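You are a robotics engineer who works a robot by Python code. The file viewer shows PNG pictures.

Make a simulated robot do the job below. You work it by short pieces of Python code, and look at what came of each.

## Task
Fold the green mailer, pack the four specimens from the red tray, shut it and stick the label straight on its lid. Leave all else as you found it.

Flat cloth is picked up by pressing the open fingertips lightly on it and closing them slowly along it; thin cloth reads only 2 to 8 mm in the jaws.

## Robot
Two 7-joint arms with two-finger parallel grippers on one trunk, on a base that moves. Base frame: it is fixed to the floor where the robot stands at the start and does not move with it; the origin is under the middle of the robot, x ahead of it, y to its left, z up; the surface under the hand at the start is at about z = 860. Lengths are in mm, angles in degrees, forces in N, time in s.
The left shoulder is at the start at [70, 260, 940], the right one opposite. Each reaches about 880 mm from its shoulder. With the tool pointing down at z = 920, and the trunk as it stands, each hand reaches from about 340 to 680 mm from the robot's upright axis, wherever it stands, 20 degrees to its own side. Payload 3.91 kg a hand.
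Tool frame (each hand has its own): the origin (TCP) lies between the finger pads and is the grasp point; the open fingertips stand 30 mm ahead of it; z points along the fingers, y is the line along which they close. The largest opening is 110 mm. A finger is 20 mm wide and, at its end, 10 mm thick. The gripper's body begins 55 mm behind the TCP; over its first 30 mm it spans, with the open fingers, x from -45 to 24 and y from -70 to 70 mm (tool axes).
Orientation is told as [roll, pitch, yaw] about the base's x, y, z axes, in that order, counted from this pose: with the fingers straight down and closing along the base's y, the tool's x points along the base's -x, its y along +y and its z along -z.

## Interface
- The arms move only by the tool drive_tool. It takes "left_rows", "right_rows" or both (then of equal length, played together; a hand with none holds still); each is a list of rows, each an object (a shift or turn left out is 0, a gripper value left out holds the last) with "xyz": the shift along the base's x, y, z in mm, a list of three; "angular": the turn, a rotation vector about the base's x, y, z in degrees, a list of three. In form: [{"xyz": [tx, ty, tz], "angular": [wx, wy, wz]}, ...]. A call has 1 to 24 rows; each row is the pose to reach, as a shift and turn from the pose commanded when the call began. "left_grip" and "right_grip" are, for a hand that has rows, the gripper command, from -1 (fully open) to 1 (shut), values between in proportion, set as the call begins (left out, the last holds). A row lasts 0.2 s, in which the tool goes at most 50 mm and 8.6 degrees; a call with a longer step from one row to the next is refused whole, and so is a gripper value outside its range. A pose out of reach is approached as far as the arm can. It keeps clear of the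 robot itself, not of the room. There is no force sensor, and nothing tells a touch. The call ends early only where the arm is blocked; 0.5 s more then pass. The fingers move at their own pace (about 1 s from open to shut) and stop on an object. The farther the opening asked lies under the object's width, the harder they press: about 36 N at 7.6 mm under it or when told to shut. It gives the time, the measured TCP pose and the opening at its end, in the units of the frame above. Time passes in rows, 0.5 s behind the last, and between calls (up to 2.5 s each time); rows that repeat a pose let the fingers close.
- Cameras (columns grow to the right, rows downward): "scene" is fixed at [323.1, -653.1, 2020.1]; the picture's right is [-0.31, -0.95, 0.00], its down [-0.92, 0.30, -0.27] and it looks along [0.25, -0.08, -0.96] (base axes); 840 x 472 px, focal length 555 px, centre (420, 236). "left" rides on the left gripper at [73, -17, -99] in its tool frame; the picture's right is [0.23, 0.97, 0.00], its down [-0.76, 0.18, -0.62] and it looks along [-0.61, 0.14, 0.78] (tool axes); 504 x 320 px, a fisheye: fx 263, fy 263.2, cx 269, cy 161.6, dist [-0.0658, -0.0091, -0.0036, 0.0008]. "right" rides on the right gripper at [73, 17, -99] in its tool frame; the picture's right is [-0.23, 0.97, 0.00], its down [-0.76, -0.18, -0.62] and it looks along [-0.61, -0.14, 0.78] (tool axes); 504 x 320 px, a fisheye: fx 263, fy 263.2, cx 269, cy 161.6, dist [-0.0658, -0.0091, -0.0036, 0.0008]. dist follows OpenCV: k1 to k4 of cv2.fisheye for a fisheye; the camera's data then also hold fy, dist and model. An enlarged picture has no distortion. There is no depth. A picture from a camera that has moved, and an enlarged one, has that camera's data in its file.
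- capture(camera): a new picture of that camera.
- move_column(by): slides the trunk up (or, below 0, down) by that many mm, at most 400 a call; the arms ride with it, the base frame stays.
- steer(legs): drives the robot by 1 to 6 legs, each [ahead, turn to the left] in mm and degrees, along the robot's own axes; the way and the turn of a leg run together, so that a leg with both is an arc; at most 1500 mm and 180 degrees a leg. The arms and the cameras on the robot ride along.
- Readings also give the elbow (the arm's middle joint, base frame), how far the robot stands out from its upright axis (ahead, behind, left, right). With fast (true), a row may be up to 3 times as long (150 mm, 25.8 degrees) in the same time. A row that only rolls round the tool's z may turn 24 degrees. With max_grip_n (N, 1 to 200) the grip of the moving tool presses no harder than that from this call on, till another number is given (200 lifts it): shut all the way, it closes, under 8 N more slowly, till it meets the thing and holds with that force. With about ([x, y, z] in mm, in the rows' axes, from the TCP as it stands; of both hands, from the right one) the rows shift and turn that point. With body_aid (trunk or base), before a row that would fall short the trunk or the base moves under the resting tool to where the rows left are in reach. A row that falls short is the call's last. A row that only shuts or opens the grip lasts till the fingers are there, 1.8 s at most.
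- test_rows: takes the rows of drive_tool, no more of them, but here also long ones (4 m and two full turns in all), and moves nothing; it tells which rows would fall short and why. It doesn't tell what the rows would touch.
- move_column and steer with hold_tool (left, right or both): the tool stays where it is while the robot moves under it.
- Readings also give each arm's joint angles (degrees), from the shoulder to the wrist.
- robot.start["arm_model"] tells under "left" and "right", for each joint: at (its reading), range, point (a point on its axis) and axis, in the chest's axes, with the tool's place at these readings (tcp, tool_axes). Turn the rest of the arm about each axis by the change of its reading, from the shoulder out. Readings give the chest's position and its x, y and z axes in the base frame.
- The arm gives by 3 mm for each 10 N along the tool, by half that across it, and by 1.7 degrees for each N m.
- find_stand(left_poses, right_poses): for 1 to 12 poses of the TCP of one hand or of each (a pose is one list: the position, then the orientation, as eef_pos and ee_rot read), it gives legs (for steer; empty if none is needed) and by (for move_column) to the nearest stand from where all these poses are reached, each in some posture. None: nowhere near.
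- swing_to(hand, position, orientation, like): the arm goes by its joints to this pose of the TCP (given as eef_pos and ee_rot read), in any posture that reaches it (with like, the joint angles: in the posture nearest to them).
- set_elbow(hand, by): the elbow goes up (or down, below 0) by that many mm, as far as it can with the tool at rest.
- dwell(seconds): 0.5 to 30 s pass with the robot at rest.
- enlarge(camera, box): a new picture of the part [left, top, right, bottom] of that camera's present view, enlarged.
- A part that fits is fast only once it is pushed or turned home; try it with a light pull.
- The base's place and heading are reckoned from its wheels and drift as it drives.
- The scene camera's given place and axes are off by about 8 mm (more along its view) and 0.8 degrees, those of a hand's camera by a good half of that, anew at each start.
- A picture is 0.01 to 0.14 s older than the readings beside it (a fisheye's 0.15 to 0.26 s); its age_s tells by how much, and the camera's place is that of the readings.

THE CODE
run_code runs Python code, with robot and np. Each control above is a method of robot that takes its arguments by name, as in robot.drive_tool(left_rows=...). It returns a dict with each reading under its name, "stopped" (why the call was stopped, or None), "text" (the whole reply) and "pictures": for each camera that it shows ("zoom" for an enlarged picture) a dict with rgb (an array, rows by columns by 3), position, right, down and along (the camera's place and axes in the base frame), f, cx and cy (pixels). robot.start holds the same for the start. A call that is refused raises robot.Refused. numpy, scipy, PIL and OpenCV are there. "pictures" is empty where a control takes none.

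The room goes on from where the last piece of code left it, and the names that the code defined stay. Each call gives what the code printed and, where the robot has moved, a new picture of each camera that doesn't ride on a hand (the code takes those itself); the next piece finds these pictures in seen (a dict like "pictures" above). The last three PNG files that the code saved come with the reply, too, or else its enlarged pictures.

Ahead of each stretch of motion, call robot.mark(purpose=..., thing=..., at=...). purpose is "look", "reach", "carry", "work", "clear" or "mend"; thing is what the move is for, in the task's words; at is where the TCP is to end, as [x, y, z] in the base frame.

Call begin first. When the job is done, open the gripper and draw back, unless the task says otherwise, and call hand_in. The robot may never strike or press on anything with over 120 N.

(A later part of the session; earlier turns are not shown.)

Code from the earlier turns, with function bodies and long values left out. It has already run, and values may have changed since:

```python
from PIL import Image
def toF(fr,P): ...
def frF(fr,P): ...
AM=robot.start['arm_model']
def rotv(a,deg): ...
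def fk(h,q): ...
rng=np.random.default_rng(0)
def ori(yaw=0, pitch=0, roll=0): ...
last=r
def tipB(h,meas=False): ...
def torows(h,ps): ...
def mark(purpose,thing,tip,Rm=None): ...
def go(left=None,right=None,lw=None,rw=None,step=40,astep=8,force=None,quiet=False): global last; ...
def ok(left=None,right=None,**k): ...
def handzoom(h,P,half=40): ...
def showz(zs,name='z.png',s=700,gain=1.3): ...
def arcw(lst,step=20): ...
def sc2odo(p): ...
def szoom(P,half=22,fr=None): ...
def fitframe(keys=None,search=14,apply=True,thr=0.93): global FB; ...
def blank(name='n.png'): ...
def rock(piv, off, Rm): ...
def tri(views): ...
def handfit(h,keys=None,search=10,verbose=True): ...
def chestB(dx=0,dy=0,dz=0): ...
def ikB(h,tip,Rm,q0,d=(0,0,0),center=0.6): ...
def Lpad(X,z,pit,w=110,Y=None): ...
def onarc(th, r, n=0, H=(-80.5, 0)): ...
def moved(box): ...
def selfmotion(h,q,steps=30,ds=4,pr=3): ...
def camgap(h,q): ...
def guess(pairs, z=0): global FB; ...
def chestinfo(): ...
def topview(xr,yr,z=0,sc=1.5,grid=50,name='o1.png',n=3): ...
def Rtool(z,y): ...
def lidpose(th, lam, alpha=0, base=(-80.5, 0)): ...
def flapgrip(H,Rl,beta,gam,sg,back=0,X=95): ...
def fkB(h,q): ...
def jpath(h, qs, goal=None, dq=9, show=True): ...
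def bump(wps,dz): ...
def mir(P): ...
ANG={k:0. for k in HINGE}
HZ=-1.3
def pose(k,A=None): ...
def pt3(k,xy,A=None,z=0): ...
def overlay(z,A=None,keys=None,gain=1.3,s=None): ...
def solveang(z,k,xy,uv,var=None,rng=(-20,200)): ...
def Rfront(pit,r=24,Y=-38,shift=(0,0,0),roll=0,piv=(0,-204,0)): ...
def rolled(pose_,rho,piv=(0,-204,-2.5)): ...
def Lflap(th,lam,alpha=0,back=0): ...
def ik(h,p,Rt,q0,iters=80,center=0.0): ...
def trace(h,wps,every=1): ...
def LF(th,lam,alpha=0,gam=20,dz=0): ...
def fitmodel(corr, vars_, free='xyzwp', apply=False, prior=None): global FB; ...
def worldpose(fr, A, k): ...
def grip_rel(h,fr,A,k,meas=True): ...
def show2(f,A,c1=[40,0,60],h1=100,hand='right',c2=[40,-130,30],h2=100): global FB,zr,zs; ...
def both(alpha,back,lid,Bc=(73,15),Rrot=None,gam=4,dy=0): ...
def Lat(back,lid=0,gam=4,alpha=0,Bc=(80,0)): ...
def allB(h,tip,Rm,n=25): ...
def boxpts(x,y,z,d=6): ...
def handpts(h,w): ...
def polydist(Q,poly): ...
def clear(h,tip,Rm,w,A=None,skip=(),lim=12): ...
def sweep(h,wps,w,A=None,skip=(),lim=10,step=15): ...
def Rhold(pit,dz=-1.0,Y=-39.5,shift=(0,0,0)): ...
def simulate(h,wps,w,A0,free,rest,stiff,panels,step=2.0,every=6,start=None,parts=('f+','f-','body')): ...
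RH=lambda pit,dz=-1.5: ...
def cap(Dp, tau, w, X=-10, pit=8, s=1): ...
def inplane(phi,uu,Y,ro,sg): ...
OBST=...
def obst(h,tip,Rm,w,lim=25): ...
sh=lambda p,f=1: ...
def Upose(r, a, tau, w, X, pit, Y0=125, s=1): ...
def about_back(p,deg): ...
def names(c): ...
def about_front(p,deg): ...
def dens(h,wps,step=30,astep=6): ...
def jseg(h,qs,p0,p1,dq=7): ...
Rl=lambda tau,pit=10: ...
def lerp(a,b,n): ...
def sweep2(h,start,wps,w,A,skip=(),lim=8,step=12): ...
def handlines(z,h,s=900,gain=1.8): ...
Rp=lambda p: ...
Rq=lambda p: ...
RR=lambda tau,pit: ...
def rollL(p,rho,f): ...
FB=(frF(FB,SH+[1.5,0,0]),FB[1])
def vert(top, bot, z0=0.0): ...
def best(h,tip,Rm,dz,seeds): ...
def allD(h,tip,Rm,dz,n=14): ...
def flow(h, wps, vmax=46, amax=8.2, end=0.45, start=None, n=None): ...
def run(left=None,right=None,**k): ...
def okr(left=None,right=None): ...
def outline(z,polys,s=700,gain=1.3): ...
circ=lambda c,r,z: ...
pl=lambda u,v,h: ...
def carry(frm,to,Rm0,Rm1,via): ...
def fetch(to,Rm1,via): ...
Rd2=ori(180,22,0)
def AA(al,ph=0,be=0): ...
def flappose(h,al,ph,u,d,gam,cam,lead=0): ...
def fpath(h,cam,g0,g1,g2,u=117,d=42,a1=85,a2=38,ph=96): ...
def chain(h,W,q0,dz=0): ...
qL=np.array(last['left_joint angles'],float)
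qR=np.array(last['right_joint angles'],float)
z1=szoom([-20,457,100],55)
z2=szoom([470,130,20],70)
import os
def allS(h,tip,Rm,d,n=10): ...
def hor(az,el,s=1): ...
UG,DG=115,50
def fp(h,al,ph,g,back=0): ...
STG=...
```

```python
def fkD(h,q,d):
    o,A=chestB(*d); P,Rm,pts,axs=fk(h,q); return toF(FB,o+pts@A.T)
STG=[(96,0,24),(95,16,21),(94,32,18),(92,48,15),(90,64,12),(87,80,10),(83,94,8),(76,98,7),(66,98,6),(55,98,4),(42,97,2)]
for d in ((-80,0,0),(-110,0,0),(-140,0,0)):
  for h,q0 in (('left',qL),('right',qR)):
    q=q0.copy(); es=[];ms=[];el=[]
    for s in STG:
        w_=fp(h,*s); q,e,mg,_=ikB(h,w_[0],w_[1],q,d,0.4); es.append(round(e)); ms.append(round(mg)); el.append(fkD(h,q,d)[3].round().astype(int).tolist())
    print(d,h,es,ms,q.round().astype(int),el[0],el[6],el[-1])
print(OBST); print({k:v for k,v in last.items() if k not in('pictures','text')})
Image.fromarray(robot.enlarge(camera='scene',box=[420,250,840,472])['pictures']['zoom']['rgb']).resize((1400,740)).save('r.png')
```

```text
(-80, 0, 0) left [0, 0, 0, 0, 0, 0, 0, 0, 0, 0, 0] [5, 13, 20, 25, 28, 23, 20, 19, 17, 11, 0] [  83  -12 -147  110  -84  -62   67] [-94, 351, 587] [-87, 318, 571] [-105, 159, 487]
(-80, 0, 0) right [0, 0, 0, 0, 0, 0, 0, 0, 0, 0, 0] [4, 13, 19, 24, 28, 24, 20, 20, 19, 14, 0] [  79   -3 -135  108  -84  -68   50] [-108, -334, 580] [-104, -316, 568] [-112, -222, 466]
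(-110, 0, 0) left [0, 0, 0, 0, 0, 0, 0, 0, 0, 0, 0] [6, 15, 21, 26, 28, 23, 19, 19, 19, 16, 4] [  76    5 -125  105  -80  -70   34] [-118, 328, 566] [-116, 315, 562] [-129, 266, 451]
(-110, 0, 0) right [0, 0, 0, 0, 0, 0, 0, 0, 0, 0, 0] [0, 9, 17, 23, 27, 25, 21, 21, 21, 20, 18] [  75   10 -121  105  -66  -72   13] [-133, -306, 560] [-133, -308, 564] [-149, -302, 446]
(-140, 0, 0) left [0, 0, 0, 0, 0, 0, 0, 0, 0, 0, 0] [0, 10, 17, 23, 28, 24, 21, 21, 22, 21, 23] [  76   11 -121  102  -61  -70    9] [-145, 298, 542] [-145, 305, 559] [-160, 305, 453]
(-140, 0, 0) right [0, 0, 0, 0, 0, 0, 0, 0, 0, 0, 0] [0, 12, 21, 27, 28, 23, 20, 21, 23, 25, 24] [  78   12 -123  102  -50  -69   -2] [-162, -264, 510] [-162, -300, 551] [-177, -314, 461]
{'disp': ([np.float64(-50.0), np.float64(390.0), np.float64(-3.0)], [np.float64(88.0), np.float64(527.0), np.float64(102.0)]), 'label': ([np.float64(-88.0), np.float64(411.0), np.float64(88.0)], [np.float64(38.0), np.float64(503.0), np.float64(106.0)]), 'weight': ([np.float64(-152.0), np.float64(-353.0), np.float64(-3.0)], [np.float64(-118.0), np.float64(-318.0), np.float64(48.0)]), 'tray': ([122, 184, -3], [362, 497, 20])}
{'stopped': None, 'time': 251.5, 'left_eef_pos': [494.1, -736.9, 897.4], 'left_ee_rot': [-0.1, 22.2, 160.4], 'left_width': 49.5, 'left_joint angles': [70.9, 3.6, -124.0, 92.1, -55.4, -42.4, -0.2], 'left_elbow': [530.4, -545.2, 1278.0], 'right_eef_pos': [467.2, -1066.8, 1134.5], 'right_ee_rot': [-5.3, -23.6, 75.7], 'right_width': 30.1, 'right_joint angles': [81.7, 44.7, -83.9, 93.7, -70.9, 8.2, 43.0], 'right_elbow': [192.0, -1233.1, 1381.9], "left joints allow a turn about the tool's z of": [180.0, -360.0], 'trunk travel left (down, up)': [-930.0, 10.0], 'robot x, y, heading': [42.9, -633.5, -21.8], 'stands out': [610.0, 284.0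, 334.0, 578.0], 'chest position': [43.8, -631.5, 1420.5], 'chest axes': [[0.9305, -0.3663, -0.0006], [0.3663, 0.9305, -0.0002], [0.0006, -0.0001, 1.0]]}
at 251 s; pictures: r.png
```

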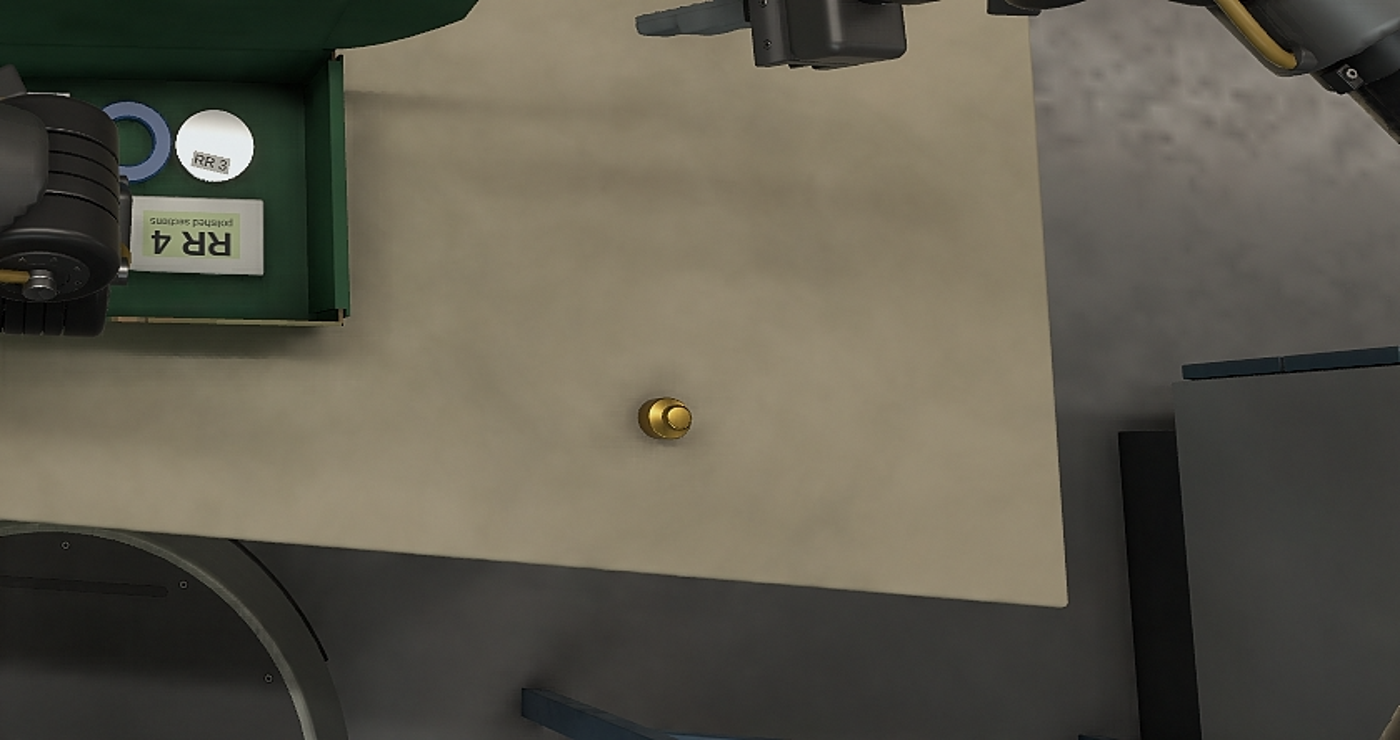

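```python
UG,DG=115,50
STG=[(96,0,18),(95,16,17),(94,32,16),(92,48,14),(90,64,12),(87,80,10),(83,94,8),(76,98,5),(68,98,2),(60,97,-2),(53,96,-6)]
for h,q0 in (('left',qL),('right',qR)):
    s=1 if h=='left' else -1
    W=[fp(h,*x) for x in STG]
    W+=[fp(h,53,90,-6,12),fp(h,53,90,-5,26)]
    p,Rm=W[-1]; W+=[(p+[-2,s*35,4],rotv([1,0,0],-s*8)@Rm),(p+[0,s*70,15],rotv([1,0,0],-s*16)@rotv([0,1,0],3)@Rm),(p+[10,s*85,60],rotv([1,0,0],-s*20)@rotv([0,1,0],12)@Rm)]
    for dz in (0,-50):
        o=chain(h,W,q0,dz); print(h,dz,[round(x[1]) for x in o],[round(x[2]) for x in o],o[10][0].round().astype(int),o[12][0].round().astype(int),o[-1][0].round().astype(int))
    if s>0:
        for i,w_ in enumerate(W[8:]):
            c=clear(h,w_[0],w_[1],3 if i<3 else 20,AA(*(STG[i+8][:2] if i<3 else (53,89))),('dL','dR') if i<3 else (),16); print(w_[0].round(),{k:float(v) for k,v in c.items()})
for yaw in (90,270):
    for tip,p in (([0,-20,255],-5),([-30,-20,190],-10),([-40,-20,130],10),([-40,-20,100],20),([-20,-20,80],5)):
        print(yaw,tip,p,best('right',tip,ori(yaw,p,0),0,[qR,[95,13,-114,102,-66,-5,3 +(180-yaw)]]))
```

```text
left 0 [0, 0, 0, 0, 0, 0, 0, 0, 0, 0, 0, 0, 0, 0, 0, 0] [17, 23, 27, 29, 24, 19, 17, 16, 14, 12, 10, 9, 8, 7, 6, 7] [  90   -3 -135  125  -74  -49   51] [  95  -10 -139  131  -76  -48   58] [  91   50 -113  137  -50  -33  -10]
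left -50 [0, 0, 0, 0, 0, 0, 0, 0, 0, 0, 0, 0, 0, 0, 0, 0] [22, 27, 30, 26, 22, 19, 17, 16, 15, 13, 11, 9, 6, 1, 0, 3] [  99   -5 -134  132  -73  -43   57] [ 104  -11 -136  138  -74  -42   61] [ 110   46 -127  141  -44  -28   -2]
[ -2. 109. 163.] {'cam:tuck': 13.5}
[-14. 110. 150.] {'body:tuck': 13.3, 'cam:tuck': 14.4}
[-22. 111. 137.] {'body:tuck': 6.3}
[-29. 116. 147.] {'f+:dL': 9.4, 'f-:dL': 7.7, 'body:tuck': 12.7}
[-36. 116. 159.] {'f+:dL': 9.6, 'f-:dL': 8.4, 'body:tuck': 14.6}
[-38. 151. 163.] {'body:tuck': 13.8}
[-36. 186. 174.] {}
[-26. 201. 219.] {}
right 0 [0, 0, 0, 0, 0, 0, 0, 0, 0, 0, 0, 0, 0, 0, 0, 0] [24, 29, 31, 26, 22, 18, 16, 16, 15, 13, 11, 11, 9, 10, 8, 10] [  89   -1 -132  123  -73  -49   43] [  94   -8 -136  129  -75  -48   50] [  92   47 -114  134  -48  -30  -13]
right -50 [0, 0, 0, 0, 0, 0, 0, 0, 0, 0, 0, 0, 0, 0, 0, 0] [28, 30, 27, 23, 20, 17, 16, 16, 15, 14, 12, 12, 8, 3, 2, 6] [  99   -4 -131  130  -72  -43   49] [ 103   -9 -134  136  -73  -42   54] [ 102   47 -114  138  -52  -25   -5]
90 [0, -20, 255] -5 ([103, 0, -111, 96, -67, 16, 94], 17, 0)
90 [-30, -20, 190] -10 ([94, -1, -113, 94, -66, 13, 93], 18, 0)
90 [-40, -20, 130] 10 ([88, -4, -118, 106, -67, -19, 107], 17, 0)
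90 [-40, -20, 100] 20 ([83, -7, -122, 107, -70, -34, 114], 14, 0)
90 [-20, -20, 80] 5 ([81, -2, -118, 92, -63, -15, 93], 21, 0)
270 [0, -20, 255] -5 ([103, 0, -112, 96, -67, 16, -86], 17, 0)
270 [-30, -20, 190] -10 ([95, -1, -114, 94, -65, 13, -87], 19, 0)
270 [-40, -20, 130] 10 ([88, -4, -118, 106, -67, -19, -73], 17, 0)
270 [-40, -20, 100] 20 ([83, -7, -122, 107, -70, -34, -66], 14, 0)
270 [-20, -20, 80] 5 ([81, -2, -118, 92, -63, -15, -87], 21, 0)
at 251 s; pictures: none, as the robot has not moved
```

```python
preL=fp('left',96,7,18,32); preR=fp('right',96,0,18,32)
upL=[([10,60,5.2],Rd2),([10,60,5.2],Rd2),([6,60,25],Rd2),([-3,60,62],Rd2),([-12,62,105],Rd2)]
upL=[(np.array(p,float),r,50) for p,r in upL]
rR=flow('right',[([88,-232,245],ori(150,1,22)),([95,-205,240],ori(210,-2,20)),preR],end=0.7)
rL=flow('left',[([-4,105,195],ori(155,14,-4)),([50,160,238],ori(118,2,-12)),preL],start=upL[-1][:2],n=len(rR)-5)
print(len(rR),len(rL),preL[0].round(),preR[0].round())
sweep2('left',upL[0],upL[2:],57,ANG,('floor',),6); print('-'); sweep2('left',upL[-1],rL,40,ANG,(),10); print('-'); sweep2('right',tipB('right'),rR,30,ANG,(),10)
okr(upL+rL,rR)
WL=upL[2:]+rL[::3]+[preL]+[fp('left',*x) for x in STG[::2]]+[fp('left',53,90,-5,26)]
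WR=[rR[i] for i in np.linspace(2,len(rR)-1,len(WL)-7).round().astype(int)]+[fp('right',*x) for x in STG[::2]]+[fp('right',53,90,-5,26)]
def testW(**W):
    t=robot.test_rows(**{h+'_rows':torows(h,[(frF(FB,np.array(w_[0],float)-30*w_[1][:,2]),FB[1]@w_[1]) for w_ in W[h]]) for h in W}); print(t['text'])
```

```text
22 17 [ 95. 175. 221.] [ 102. -176.  220.]
-
-
22 rows; every row is in reach
at 251 s; pictures: scene
```

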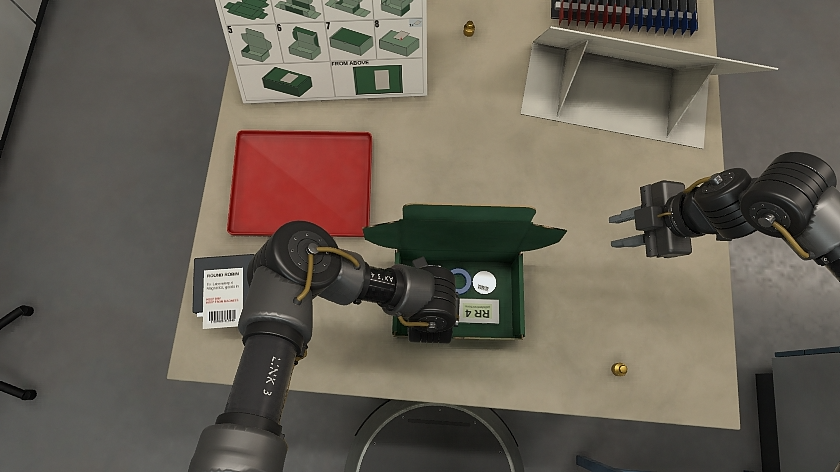

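```python
print(len(WL),len(WR)); testW(left=WL,right=WR)
```

```text
17 17
every row is in reach
at 251 s; pictures: scene
```

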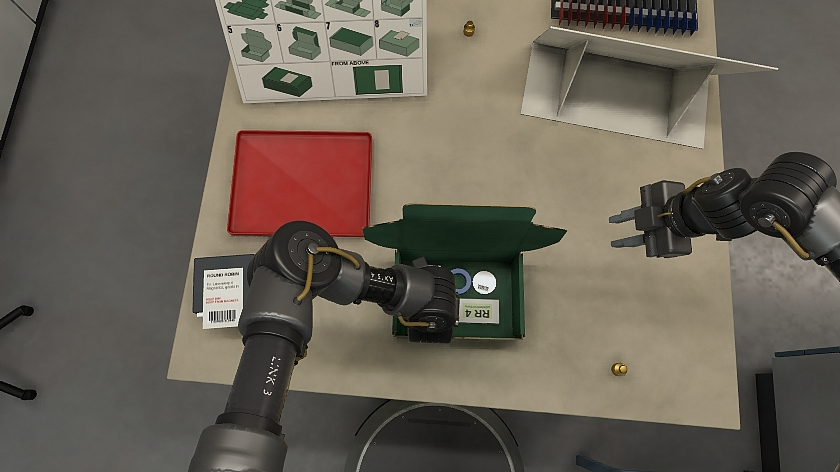

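```python
mark('clear','specimen RR 1',upL[-1][0],Rd2)
a=run(upL,rR[:5],lw=57,quiet=True)
if a:
    mark('reach','dust flaps of the mailer lid',preL[0],preL[1])
    run(rL,rR[5:],lw=28)
zs=szoom([50,0,120],120 if False else 110); zl=handzoom('left',[97,150,190],90); zr=handzoom('right',[99,-150,190],90)
Image.fromarray(np.hstack([overlay(z,ANG,s=600) for z in (zs,zl,zr)])).save('z.png')
```

```text
left tip cmd [ 94.7 175.4 220.8] meas-cmd [ 0.4 -1.8  1.7] rot [-0.3 -0.1  0.2] w 27.4 q [  97   32 -116   92  -52   16 -107]
right tip cmd [ 101.9 -175.9  220. ] meas-cmd [0.9 1.3 1. ] rot [0.  0.2 0.1] w 30.1 q [  94   26 -111   81  -59   21 -122]
at 257 s; pictures: scene
```

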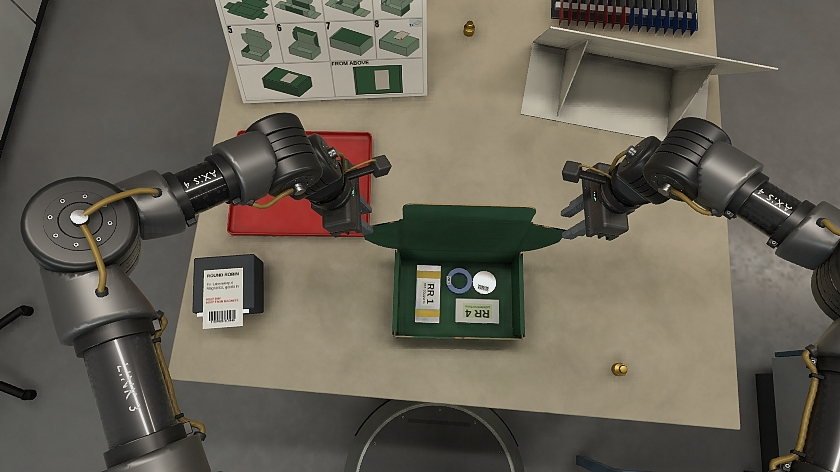

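View /workdir/runs/start0/z.png

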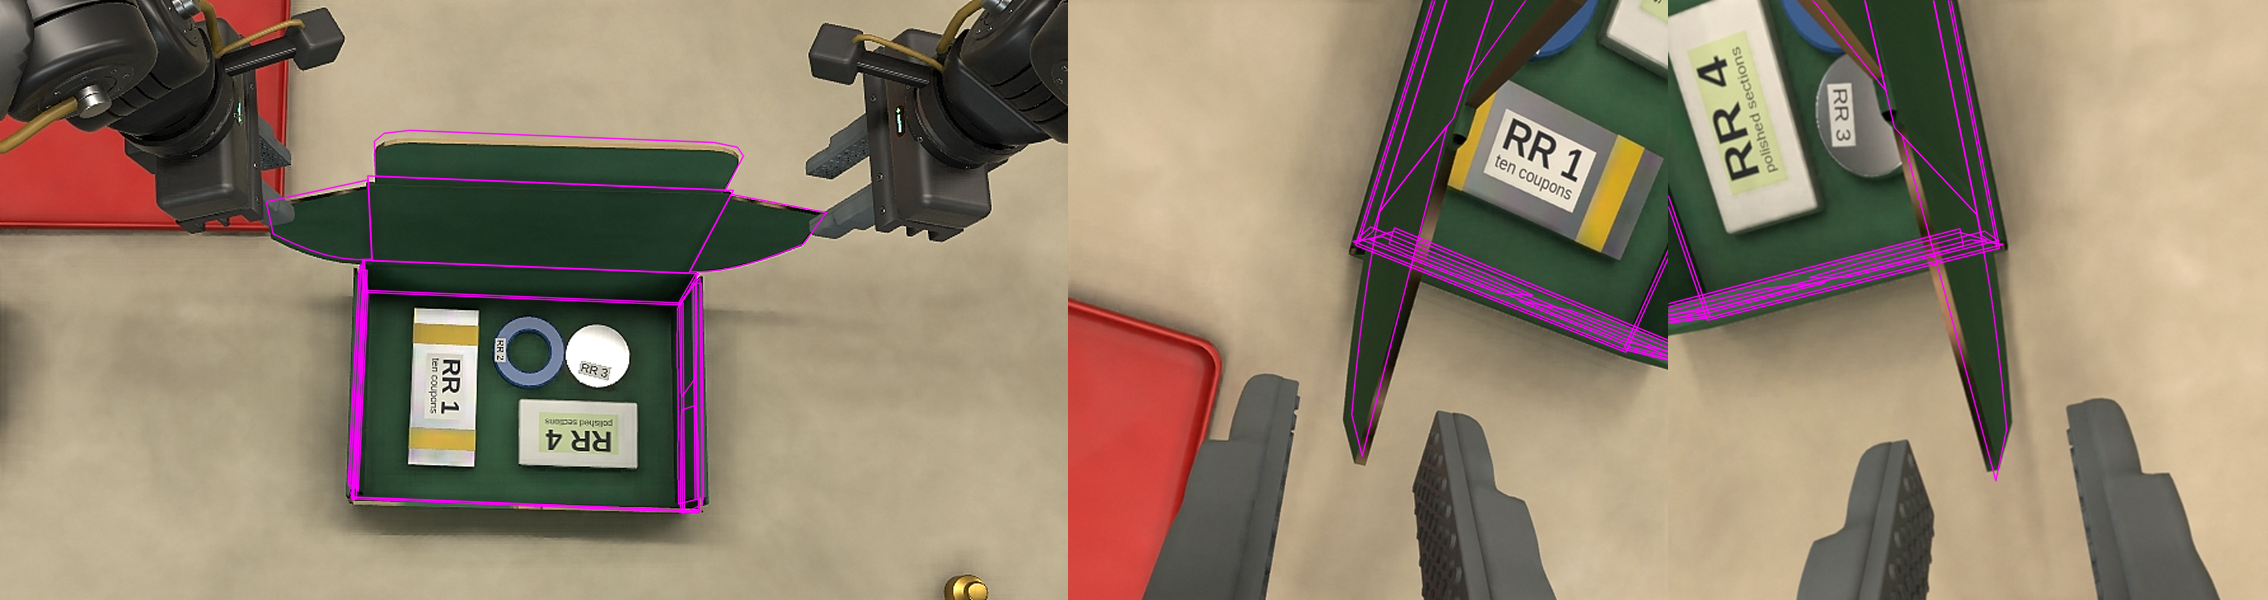

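```python
LAB_S=szoom([-20,457,100],55); showz([LAB_S],'lab.png',900,1.0)
OFF={'left':np.array([-0.4,1.6,-1.6]),'right':np.array([-0.9,-1.2,-1.0])}
def fq(h,al,ph,g,back=0):
    p,Rm=fp(h,al,ph,g,back); return (p+OFF[h],Rm,50)
mark('reach','dust flaps of the mailer lid',*fq('left',96,7,18)[:2])
if run([fq('left',96,7,18,b) for b in (14,3,0)],[fq('right',96,0,18,b) for b in (14,3,0)],quiet=True):
    run([fq('left',96,7,18)],[fq('right',96,0,18)],lw=-5,rw=-5,force=12)
zl=handzoom('left',[97,150,190],70); zr=handzoom('right',[99,-150,190],70)
Image.fromarray(np.hstack([overlay(z,ANG,s=600) for z in (zl,zr)])).save('z.png')
```

```text
left tip cmd [ 92.3 167.2 188.8] meas-cmd [-0.8 -0.5  2.5] rot [-0.3  0.1 -0.2] w 2.2 q [  93   30 -117   90  -50   14 -108]
right tip cmd [  97.8 -167.2  188.8] meas-cmd [-0.3  1.   0.4] rot [-0.1  0.2 -0. ] w 2.1 q [  90   25 -111   81  -57   18 -122]
at 262 s; pictures: scene, lab.png, z.png
```

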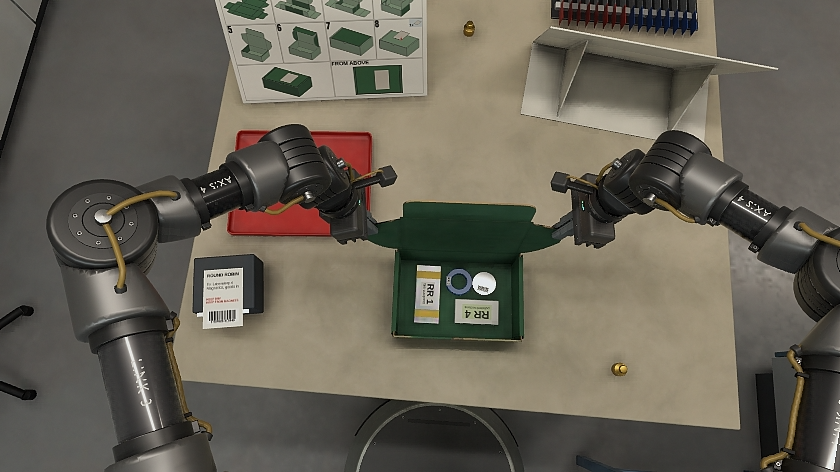

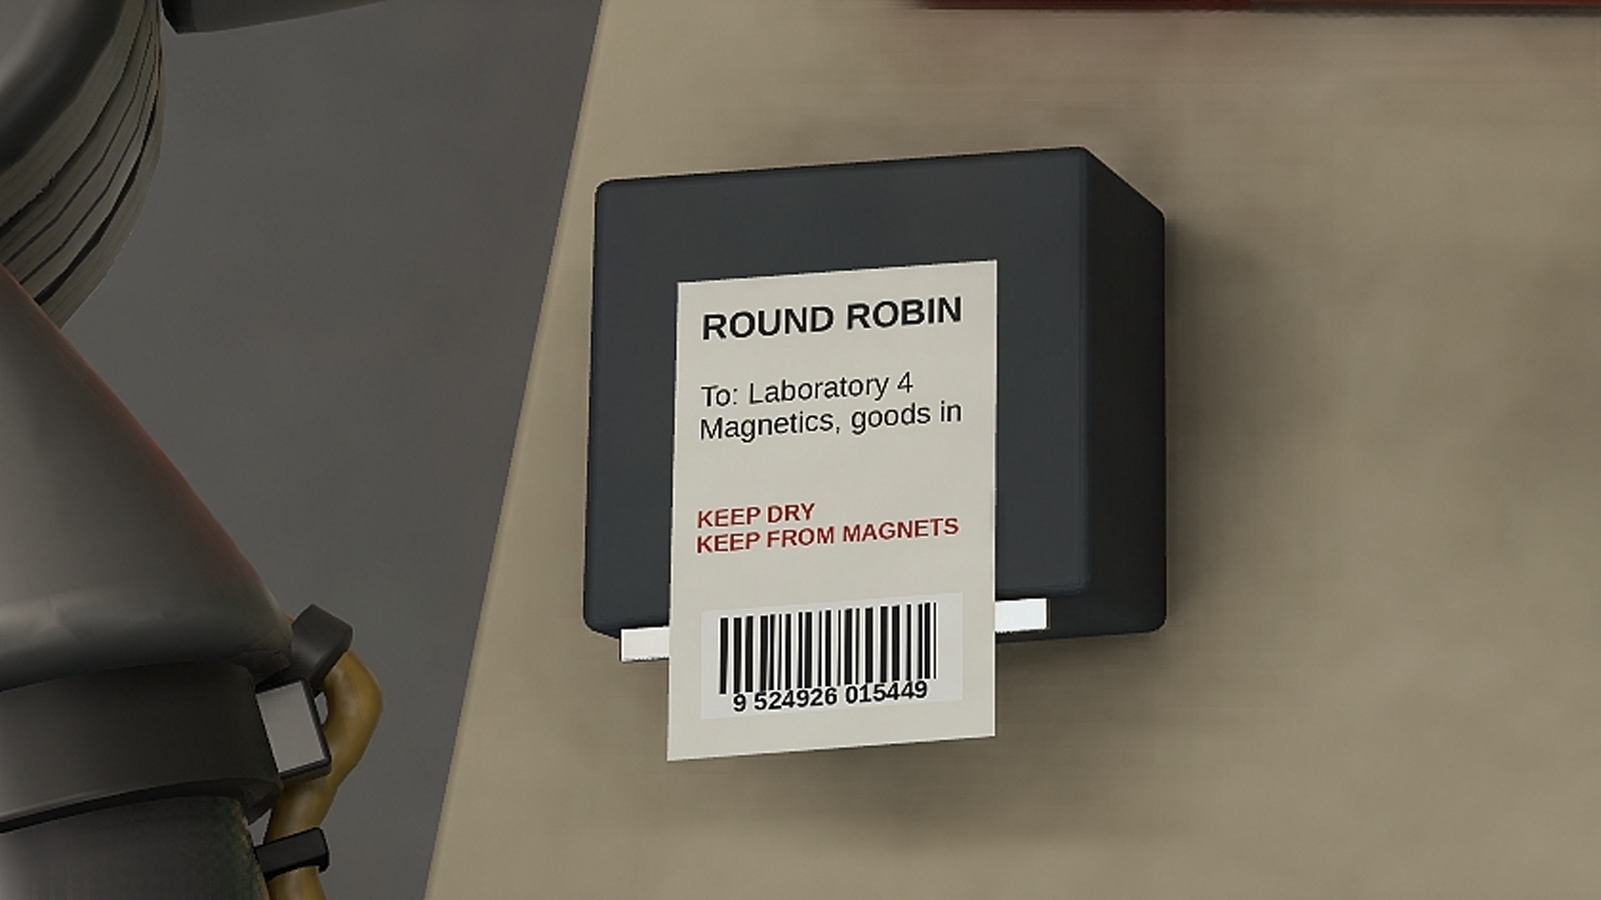

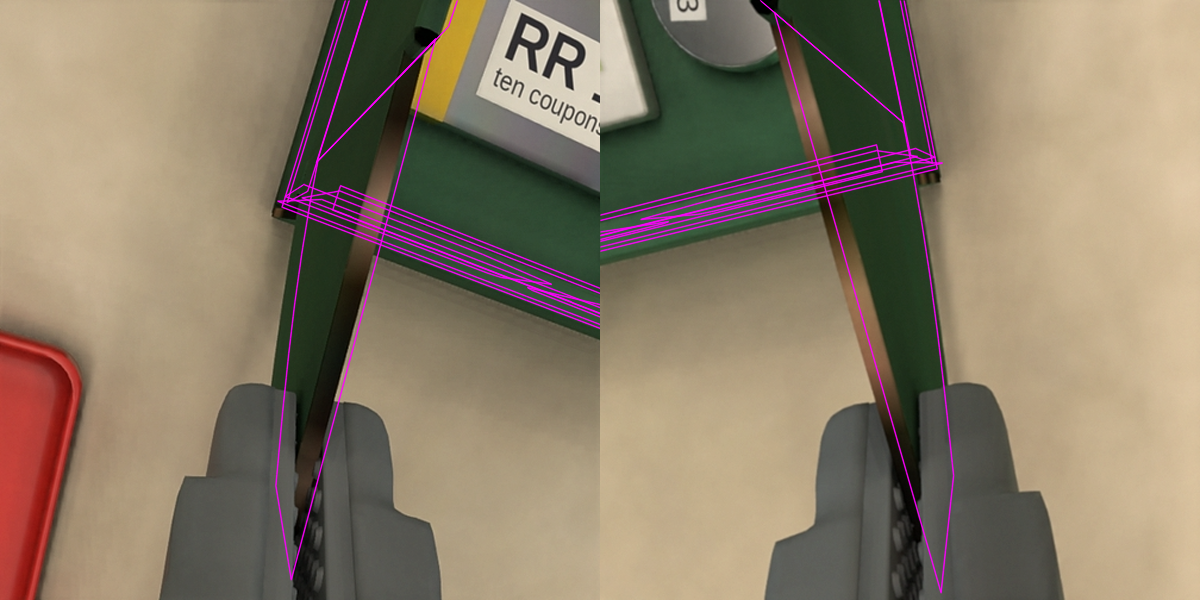

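```python
S_=np.array(STG,float)
def stg(t): return [np.interp(t,np.arange(len(S_)),S_[:,i]) for i in range(3)]
ts=np.linspace(0,6.3,16)[1:]
def rows(h,ts):
    out=[]
    for t in ts:
        al,ph,g=stg(t)
        if h=='left': ph=ph+7*max(0,1-t/4)
        out.append(fq(h,al,ph,g))
    return out
fL,fR=rows('left',ts),rows('right',ts)
mark('work','dust flaps of the mailer lid',*fL[-1][:2])
run(fL,fR)
al,ph,g=stg(6.3); A=AA(al,ph); print(al,ph)
zs=szoom([40,0,110],80); zl=handzoom('left',[40,112,110],90); zr=handzoom('right',[40,-112,110],90)
Image.fromarray(np.hstack([overlay(z,A,s=600) for z in (zs,zl,zr)])).save('z.png')
```

```text
left tip cmd [ 19.  113.1 179.5] meas-cmd [ 0.4 -1.1  4.6] rot [-0.1 -0.8  0.1] w 2.2 q [  92   14 -116  116  -70  -25   18]
right tip cmd [  18.5 -112.7  180.1] meas-cmd [0.2 1.8 3.1] rot [ 0.1 -0.5  0.3] w 2.5 q [  92   11 -115  113  -69  -24   14]
80.9 95.2
at 265 s; pictures: scene
```

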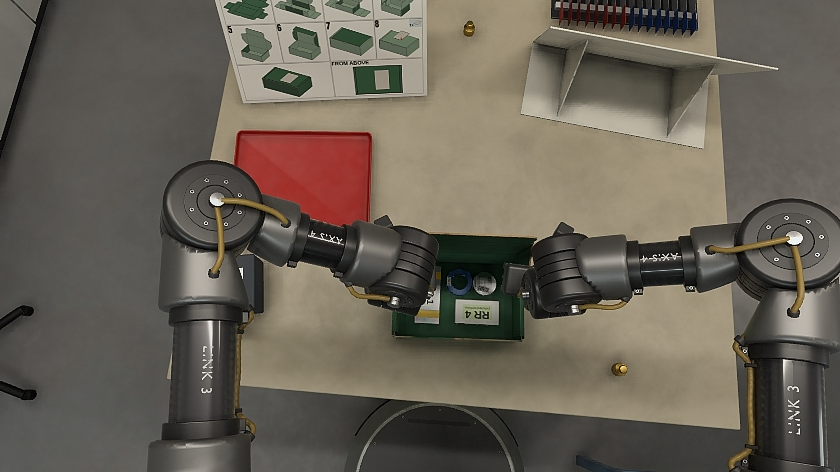

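View /workdir/runs/start0/z.png

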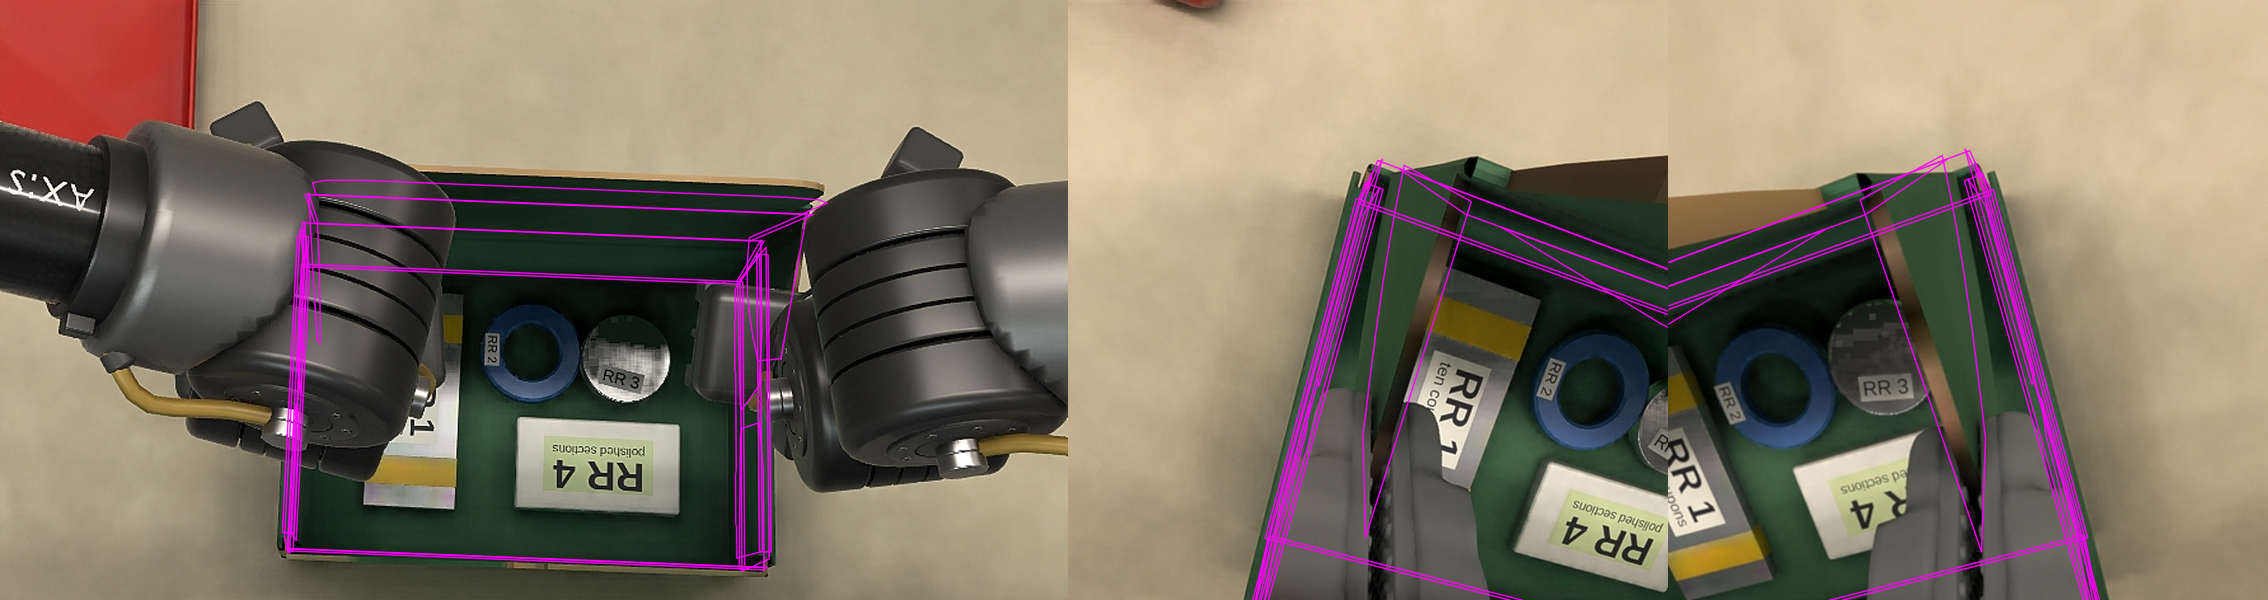

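```python
OFF['left']=np.array([-1.5,1.6,-0.3]); OFF['right']=np.array([-2,-1.4,-0.2])
ts=np.linspace(6.3,10,8)[1:]; fL,fR=rows('left',ts),rows('right',ts)
mark('work','lid of the mailer',*fL[-1][:2])
run(fL,fR)
A=AA(53,96)
zs=szoom([20,0,110],80); zl=handzoom('left',[20,112,90],90); zr=handzoom('right',[20,-112,90],90)
Image.fromarray(np.hstack([overlay(z,A,s=600) for z in (zs,zl,zr)])).save('z3.png'); showz([zl,zr],'z4.png',700,1.5)
```

```text
left tip cmd [-23.7 112.4 137. ] meas-cmd [-0.5 -2.   1.8] rot [ 0.1 -0.5 -0.1] w 2.3 q [  89   -3 -134  125  -76  -50   52]
right tip cmd [ -24.2 -112.2  137.1] meas-cmd [-0.4  2.8  2.5] rot [-0.2 -0.6  0.3] w 2.4 q [  87   -1 -130  123  -76  -50   44]
at 267 s; pictures: scene, z4.png
```

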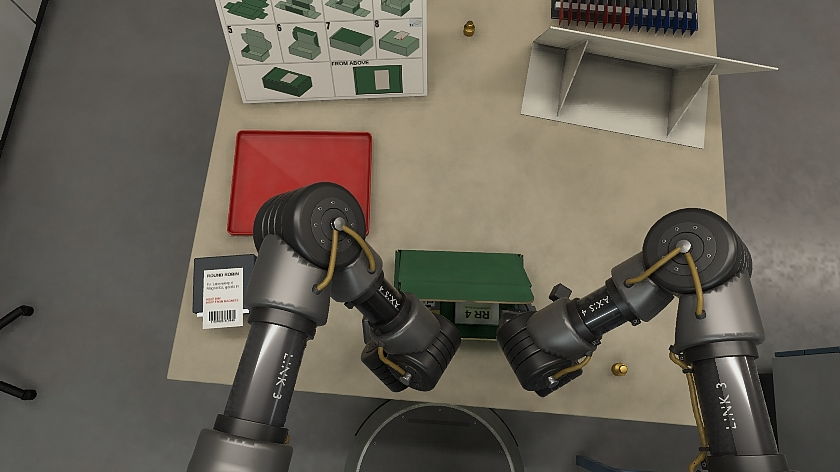

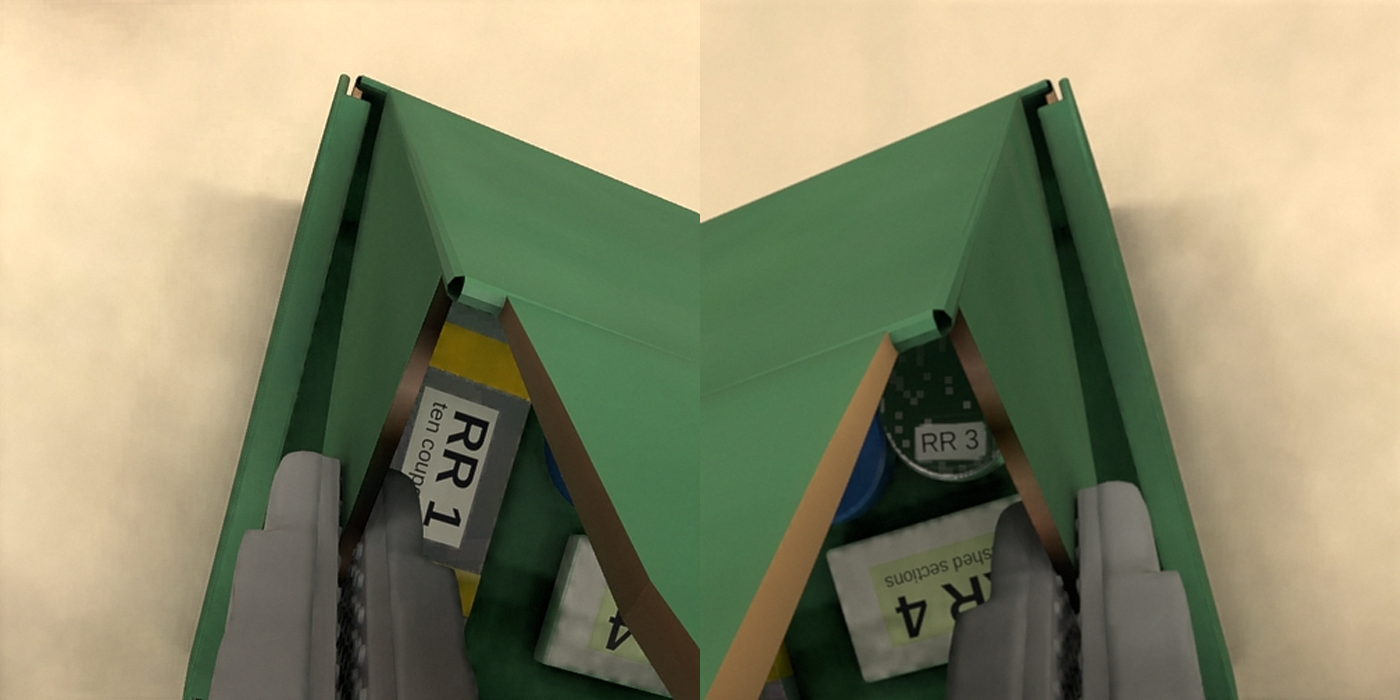

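View /workdir/runs/start0/z3.png

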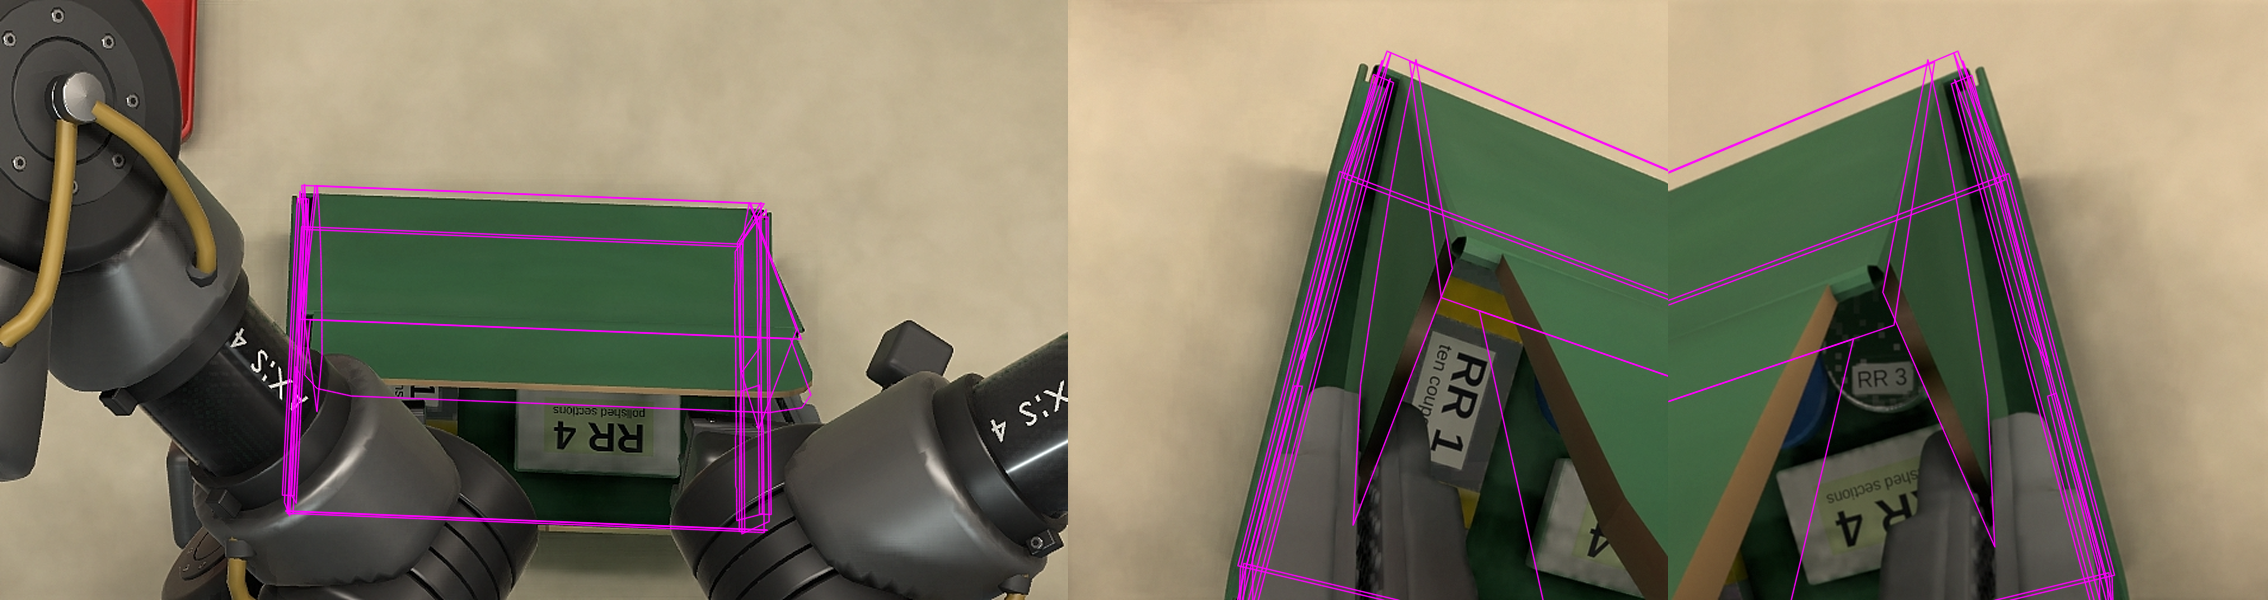

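```python
ANG.update(AA(55,96)); k7=zl['rgb'].shape[0]/700; k6=zs['rgb'].shape[0]/600
corr=[(zl,k7,'lid',(160,116),(385,92)),(zr,k7,'lid',(160,-116),(320,95)),(zl,k7,'lid',(308,116),(445,282)),(zr,k7,'lid',(308,-116),(258,314)),
(zl,k7,'lid',(314.5,111),(505,303)),(zr,k7,'lid',(314.5,-111),(192,342)),(zs,k6,'lid',(314,-116),(803,331)),(zs,k6,'lid',(314,116),(307,315))]
fr,A=fitmodel(corr,['back','lid'],free='')
print('alpha',180-A['back']-A['lid'],pt3('lid',(157,0),A,HZ))
for h in ('left','right'):
    p,Rm=tipB(h,True); Rk,t=pose('dL' if h=='left' else 'dR',A); print(h,((p-t)@Rk).round(1),(Rm[:,2]@Rk).round(2))
```

```text
{'back': 88.6, 'lid': 35.2} res [0.9 0.4 0.3 0.5 1.  0.7 0.3 3.4]
alpha 56.22330784136338 [81.88684588  0.         75.67687843]
left [268.5 169.4  -1.3] [-1.    0.04  0.01]
right [ 269.4 -169.3   -0.3] [-1.   -0.04  0.01]
at 267 s; pictures: none, as the robot has not moved
```

```python
ANG.update(A); UG,DG=112,53
OFF['left']=np.array([0,1.8,-1.5]); OFF['right']=np.array([0,-2.4,-2])
def low(h): return [fq(h,53,96,-4),fq(h,50,96,-6),fq(h,48,96,-7.5)]
def away(h):
    s=1 if h=='left' else -1
    W=[fq(h,48,93,-7.5,0),fq(h,48,91,-7.5,4),fq(h,48,90,-7.5,15),fq(h,48,90,-7,28)]
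    p,Rm,_=W[-1]; W+=[(p+[-2,s*35,2],rotv([1,0,0],-s*7)@Rm,50),(p+[0,s*70,12],rotv([1,0,0],-s*14)@rotv([0,1,0],3)@Rm,50),(p+[8,s*90,50],rotv([1,0,0],-s*18)@rotv([0,1,0],9)@Rm,50)]
    return W
for h in ('left','right'):
    W=low(h)+away(h); o=chain(h,W,last[h+'_joint angles']); print(h,[round(x[1]) for x in o],[round(x[2]) for x in o],o[2][0].round().astype(int),o[6][0].round().astype(int),o[-1][0].round().astype(int))
    for i,w_ in enumerate(W):
        c=clear(h,w_[0],w_[1],3 if i<3 else 20,AA(48,96 if i<3 else 89),('dL','dR') if i<3 else (),14); print('  ',w_[0].round(),{k:float(v) for k,v in c.items()})
okr(low('left')+away('left'),low('right')+away('right'))
```

```text
left [0, 0, 0, 0, 0, 0, 0, 2, 0, 0] [8, 7, 5, 5, 4, 3, 1, 0, 6, 5] [  87   -9 -142  124  -77  -54   62] [  91  -17 -146  130  -81  -52   72] [  79   51 -107  139  -53  -48  -12]
   [-28. 112. 132.] {'body:tuck': 0.0}
   [-30. 112. 126.] {'body:tuck': 2.5}
   [-32. 112. 122.] {'body:tuck': 6.6}
   [-32. 115. 122.] {'f+:dL': 9.7, 'f-:dL': 6.1, 'body:tuck': 9.8}
   [-35. 117. 125.] {'f+:dL': 8.3, 'f-:dL': 8.3, 'body:tuck': 12.2}
   [-41. 118. 134.] {'f+:dL': 7.6, 'f-:dL': 9.4, 'body:tuck': 13.0}
   [-49. 118. 145.] {'f+:dL': 7.7, 'f-:dL': 9.8}
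   [-51. 153. 147.] {'body:tuck': 11.5}
   [-49. 188. 157.] {}
   [-41. 208. 195.] {}
right [0, 0, 0, 0, 0, 0, 0, 0, 0, 0] [9, 8, 8, 9, 8, 6, 4, 3, 9, 7] [  86   -6 -138  122  -76  -55   52] [  90  -14 -143  128  -79  -53   62] [  84   48 -115  137  -45  -45  -17]
   [ -28. -113.  131.] {'body:tuck': 0.0}
   [ -30. -113.  126.] {'body:tuck': 2.5}
   [ -32. -113.  122.] {'body:tuck': 6.9}
   [ -32. -116.  121.] {'f+:dR': 6.7, 'f-:dR': 9.1, 'body:tuck': 10.1}
   [ -35. -117.  125.] {'f+:dR': 8.9, 'f-:dR': 7.7, 'body:tuck': 12.4}
   [ -41. -118.  134.] {'f+:dR': 10.0, 'f-:dR': 7.0, 'body:tuck': 13.2}
   [ -49. -118.  144.] {'f+:dR': 10.4, 'f-:dR': 7.0}
   [ -51. -153.  146.] {'body:tuck': 11.8}
   [ -49. -188.  156.] {}
   [ -41. -208.  194.] {}
10 rows; left hand would fall short: row 8 (row 8: joint 3, 5 at its end (1 is at the shoulder); short by 11.0 mm and 2.0 degrees; another posture of the arm reaches the last pose; with body_aid the robot looks for a place from which the rows are in reach)
at 267 s; pictures: scene
```

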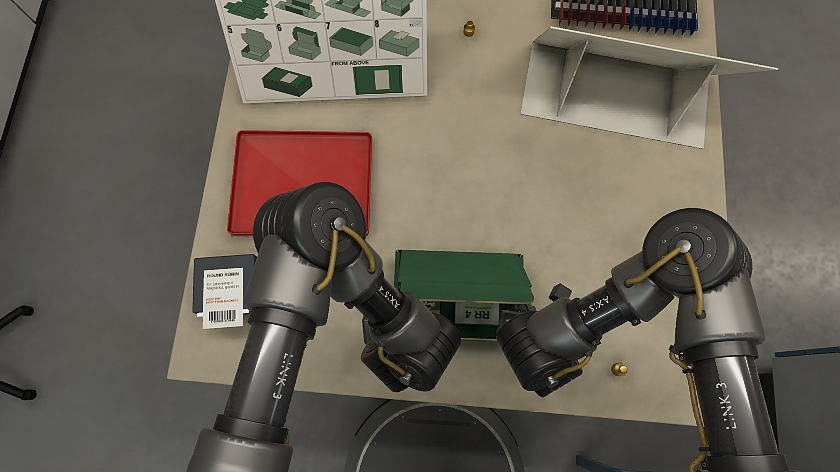

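```python
AL=56.2; WT=72; YT=-25
def tuckpose(al,be,p,s=45,gap=0,w=None):
    w=w or WT; A=AA(al,88,be); H=pt3('tuck',(314.5,0),A,HZ); a=np.radians(al-be); t=np.array([-np.cos(a),0,np.sin(a)]); m=np.array([np.sin(a),0,np.cos(a)])
    j=np.array([np.cos(np.radians(p)),0,np.sin(np.radians(p))]); P=H+s*t+m*(1.3+gap+7*max(0,j@m)); P[1]=YT
    return (P+j*w/2,ori(90,p,0),50)
p0,R_=tipB('right'); zf=R_[:,2]
out1=[(p0+[0,-2,0],R_,50),(p0+[0,-5,0],R_,50),(p0+[0,-6,0]-10*zf,R_,50),(p0+[0,-7,0]-25*zf,R_,50)]
p1=out1[-1][0]
touch=tuckpose(AL,0,0,45,2)
out2=flow('right',[(p1+[-3,-40,6],rotv([0,0,1],3)@rotv([1,0,0],7)@R_),(p1+[2,-72,35],ori(160,24,16)),([-12,-175,240],ori(135,12,16)),([5,-110,280],ori(108,4,8)),(touch[0]+[8,-15,22],ori(93,0,1)),touch[:2]],start=out1[-1][:2])
A=AA(AL,88,0); A['dL']=96
print(len(out2),touch[0].round(1)); sweep2('right',out1[1],out1[2:],18,A,(),7); print('-'); sweep2('right',out1[-1],out2[:4],40,A,(),10); print('-'); sweep2('right',out2[3],out2[4:],WT,A,(),10)
o=chain('right',out1+out2,last['right_joint angles']); print([round(x[2]) for x in o],o[-1][0].round())
okr(None,out1+out2)
def handgap(pl,pr,wl,wr):
    from scipy.spatial import cKDTree
    a=np.vstack([(p-[0,0,30])@pl[1].T+pl[0] for p in handpts('left',wl).values()]); b=np.vstack([(p-[0,0,30])@pr[1].T+pr[0] for p in handpts('right',wr).values()])
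    return round(cKDTree(a).query(b)[0].min())
print([handgap(tipB('left'),x,3,WT) for x in out2])
```

```text
14 [ 12.8 -25.  249. ]
   [ -29. -118.  146.] {'f+:dR': 6.6, 'f-:dR': 5.6}
   [ -37. -119.  159.] {'f-:dR': 4.6}
-
   [ -38. -132.  160.] {'f-:dR': 2.6}
   [ -39. -145.  162.] {'f-:dR': 3.9}
-
   [ 17. -32. 260.] {'f+:tuck': 8.5}
   [ 13. -25. 249.] {'f+:tuck': 0.0}
[11, 12, 11, 10, 10, 9, 9, 9, 11, 13, 16, 18, 21, 20, 19, 18, 17, 18] [ 103.    0. -113.   97.  -66.   10.   95.]
18 rows; every row is in reach
[159, 181, 198, 204, 204, 204, 204, 203, 197, 186, 166, 129, 94, 74]
at 267 s; pictures: scene
```

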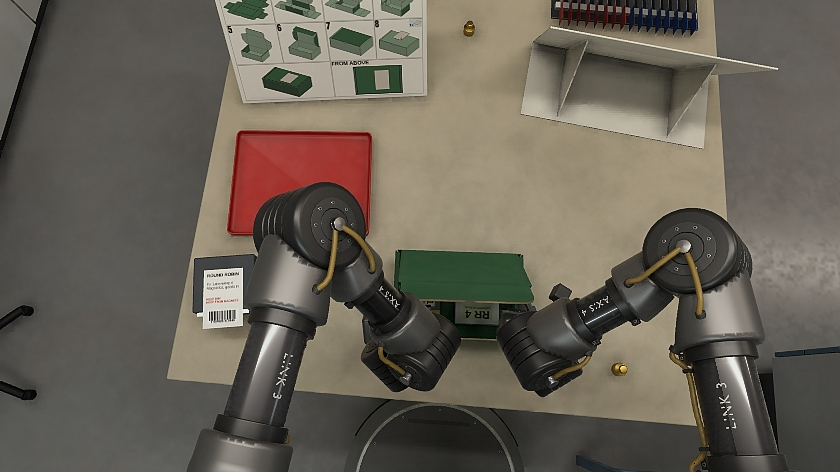

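```python
out1=[(p0+[0,-2,0],R_,50),(p0+[0,-4,0],R_,50),(p0+[0,-6,0]-11*zf,R_,50),(p0+[0,-7,0]-31*zf,R_,50)]
p1=out1[-1][0]; touch=tuckpose(AL,0,0,45,3)
out2=flow('right',[(p1+[-2,-40,5],rotv([0,0,1],3)@rotv([1,0,0],7)@R_),(p1+[4,-74,33],ori(160,24,16)),([-12,-178,240],ori(135,12,16)),([5,-110,282],ori(108,4,8)),(touch[0]+[8,-15,22],ori(93,0,1)),touch[:2]],start=out1[-1][:2])
sweep2('right',out1[-1],out2,WT,A,(),6)
if okr(None,out1+out2):
    mark('clear','right dust flap',p1,R_)
    if run(None,out1,rw=18,quiet=True):
        mark('reach','tuck flap of the mailer lid',*touch[:2]); run(None,out2,rw=WT,force=200)
A=AA(AL,88,0); A['dL']=96
zs=szoom([20,0,130],85); zr=handzoom('right',[-10,0,210],130)
Image.fromarray(np.hstack([overlay(z,A,s=700) for z in (zs,zr)])).save('t1.png')
```

```text
[ 14. -25. 250.] {'f+:tuck': 0.5}
18 rows; every row is in reach
left tip cmd [-23.7 112.4 137. ] meas-cmd [-1.7 -0.6  3.5] rot [ 0.3 -0.3  0.1] w 2.7 q [  88   -3 -134  124  -75  -50   51]
right tip cmd [ 13.6 -25.  249.6] meas-cmd [0.1 1.4 1.5] rot [-0.1  0.1 -0. ] w 71.9 q [ 103    0 -114   97  -65   10   95]
at 273 s; pictures: scene, t1.png
```

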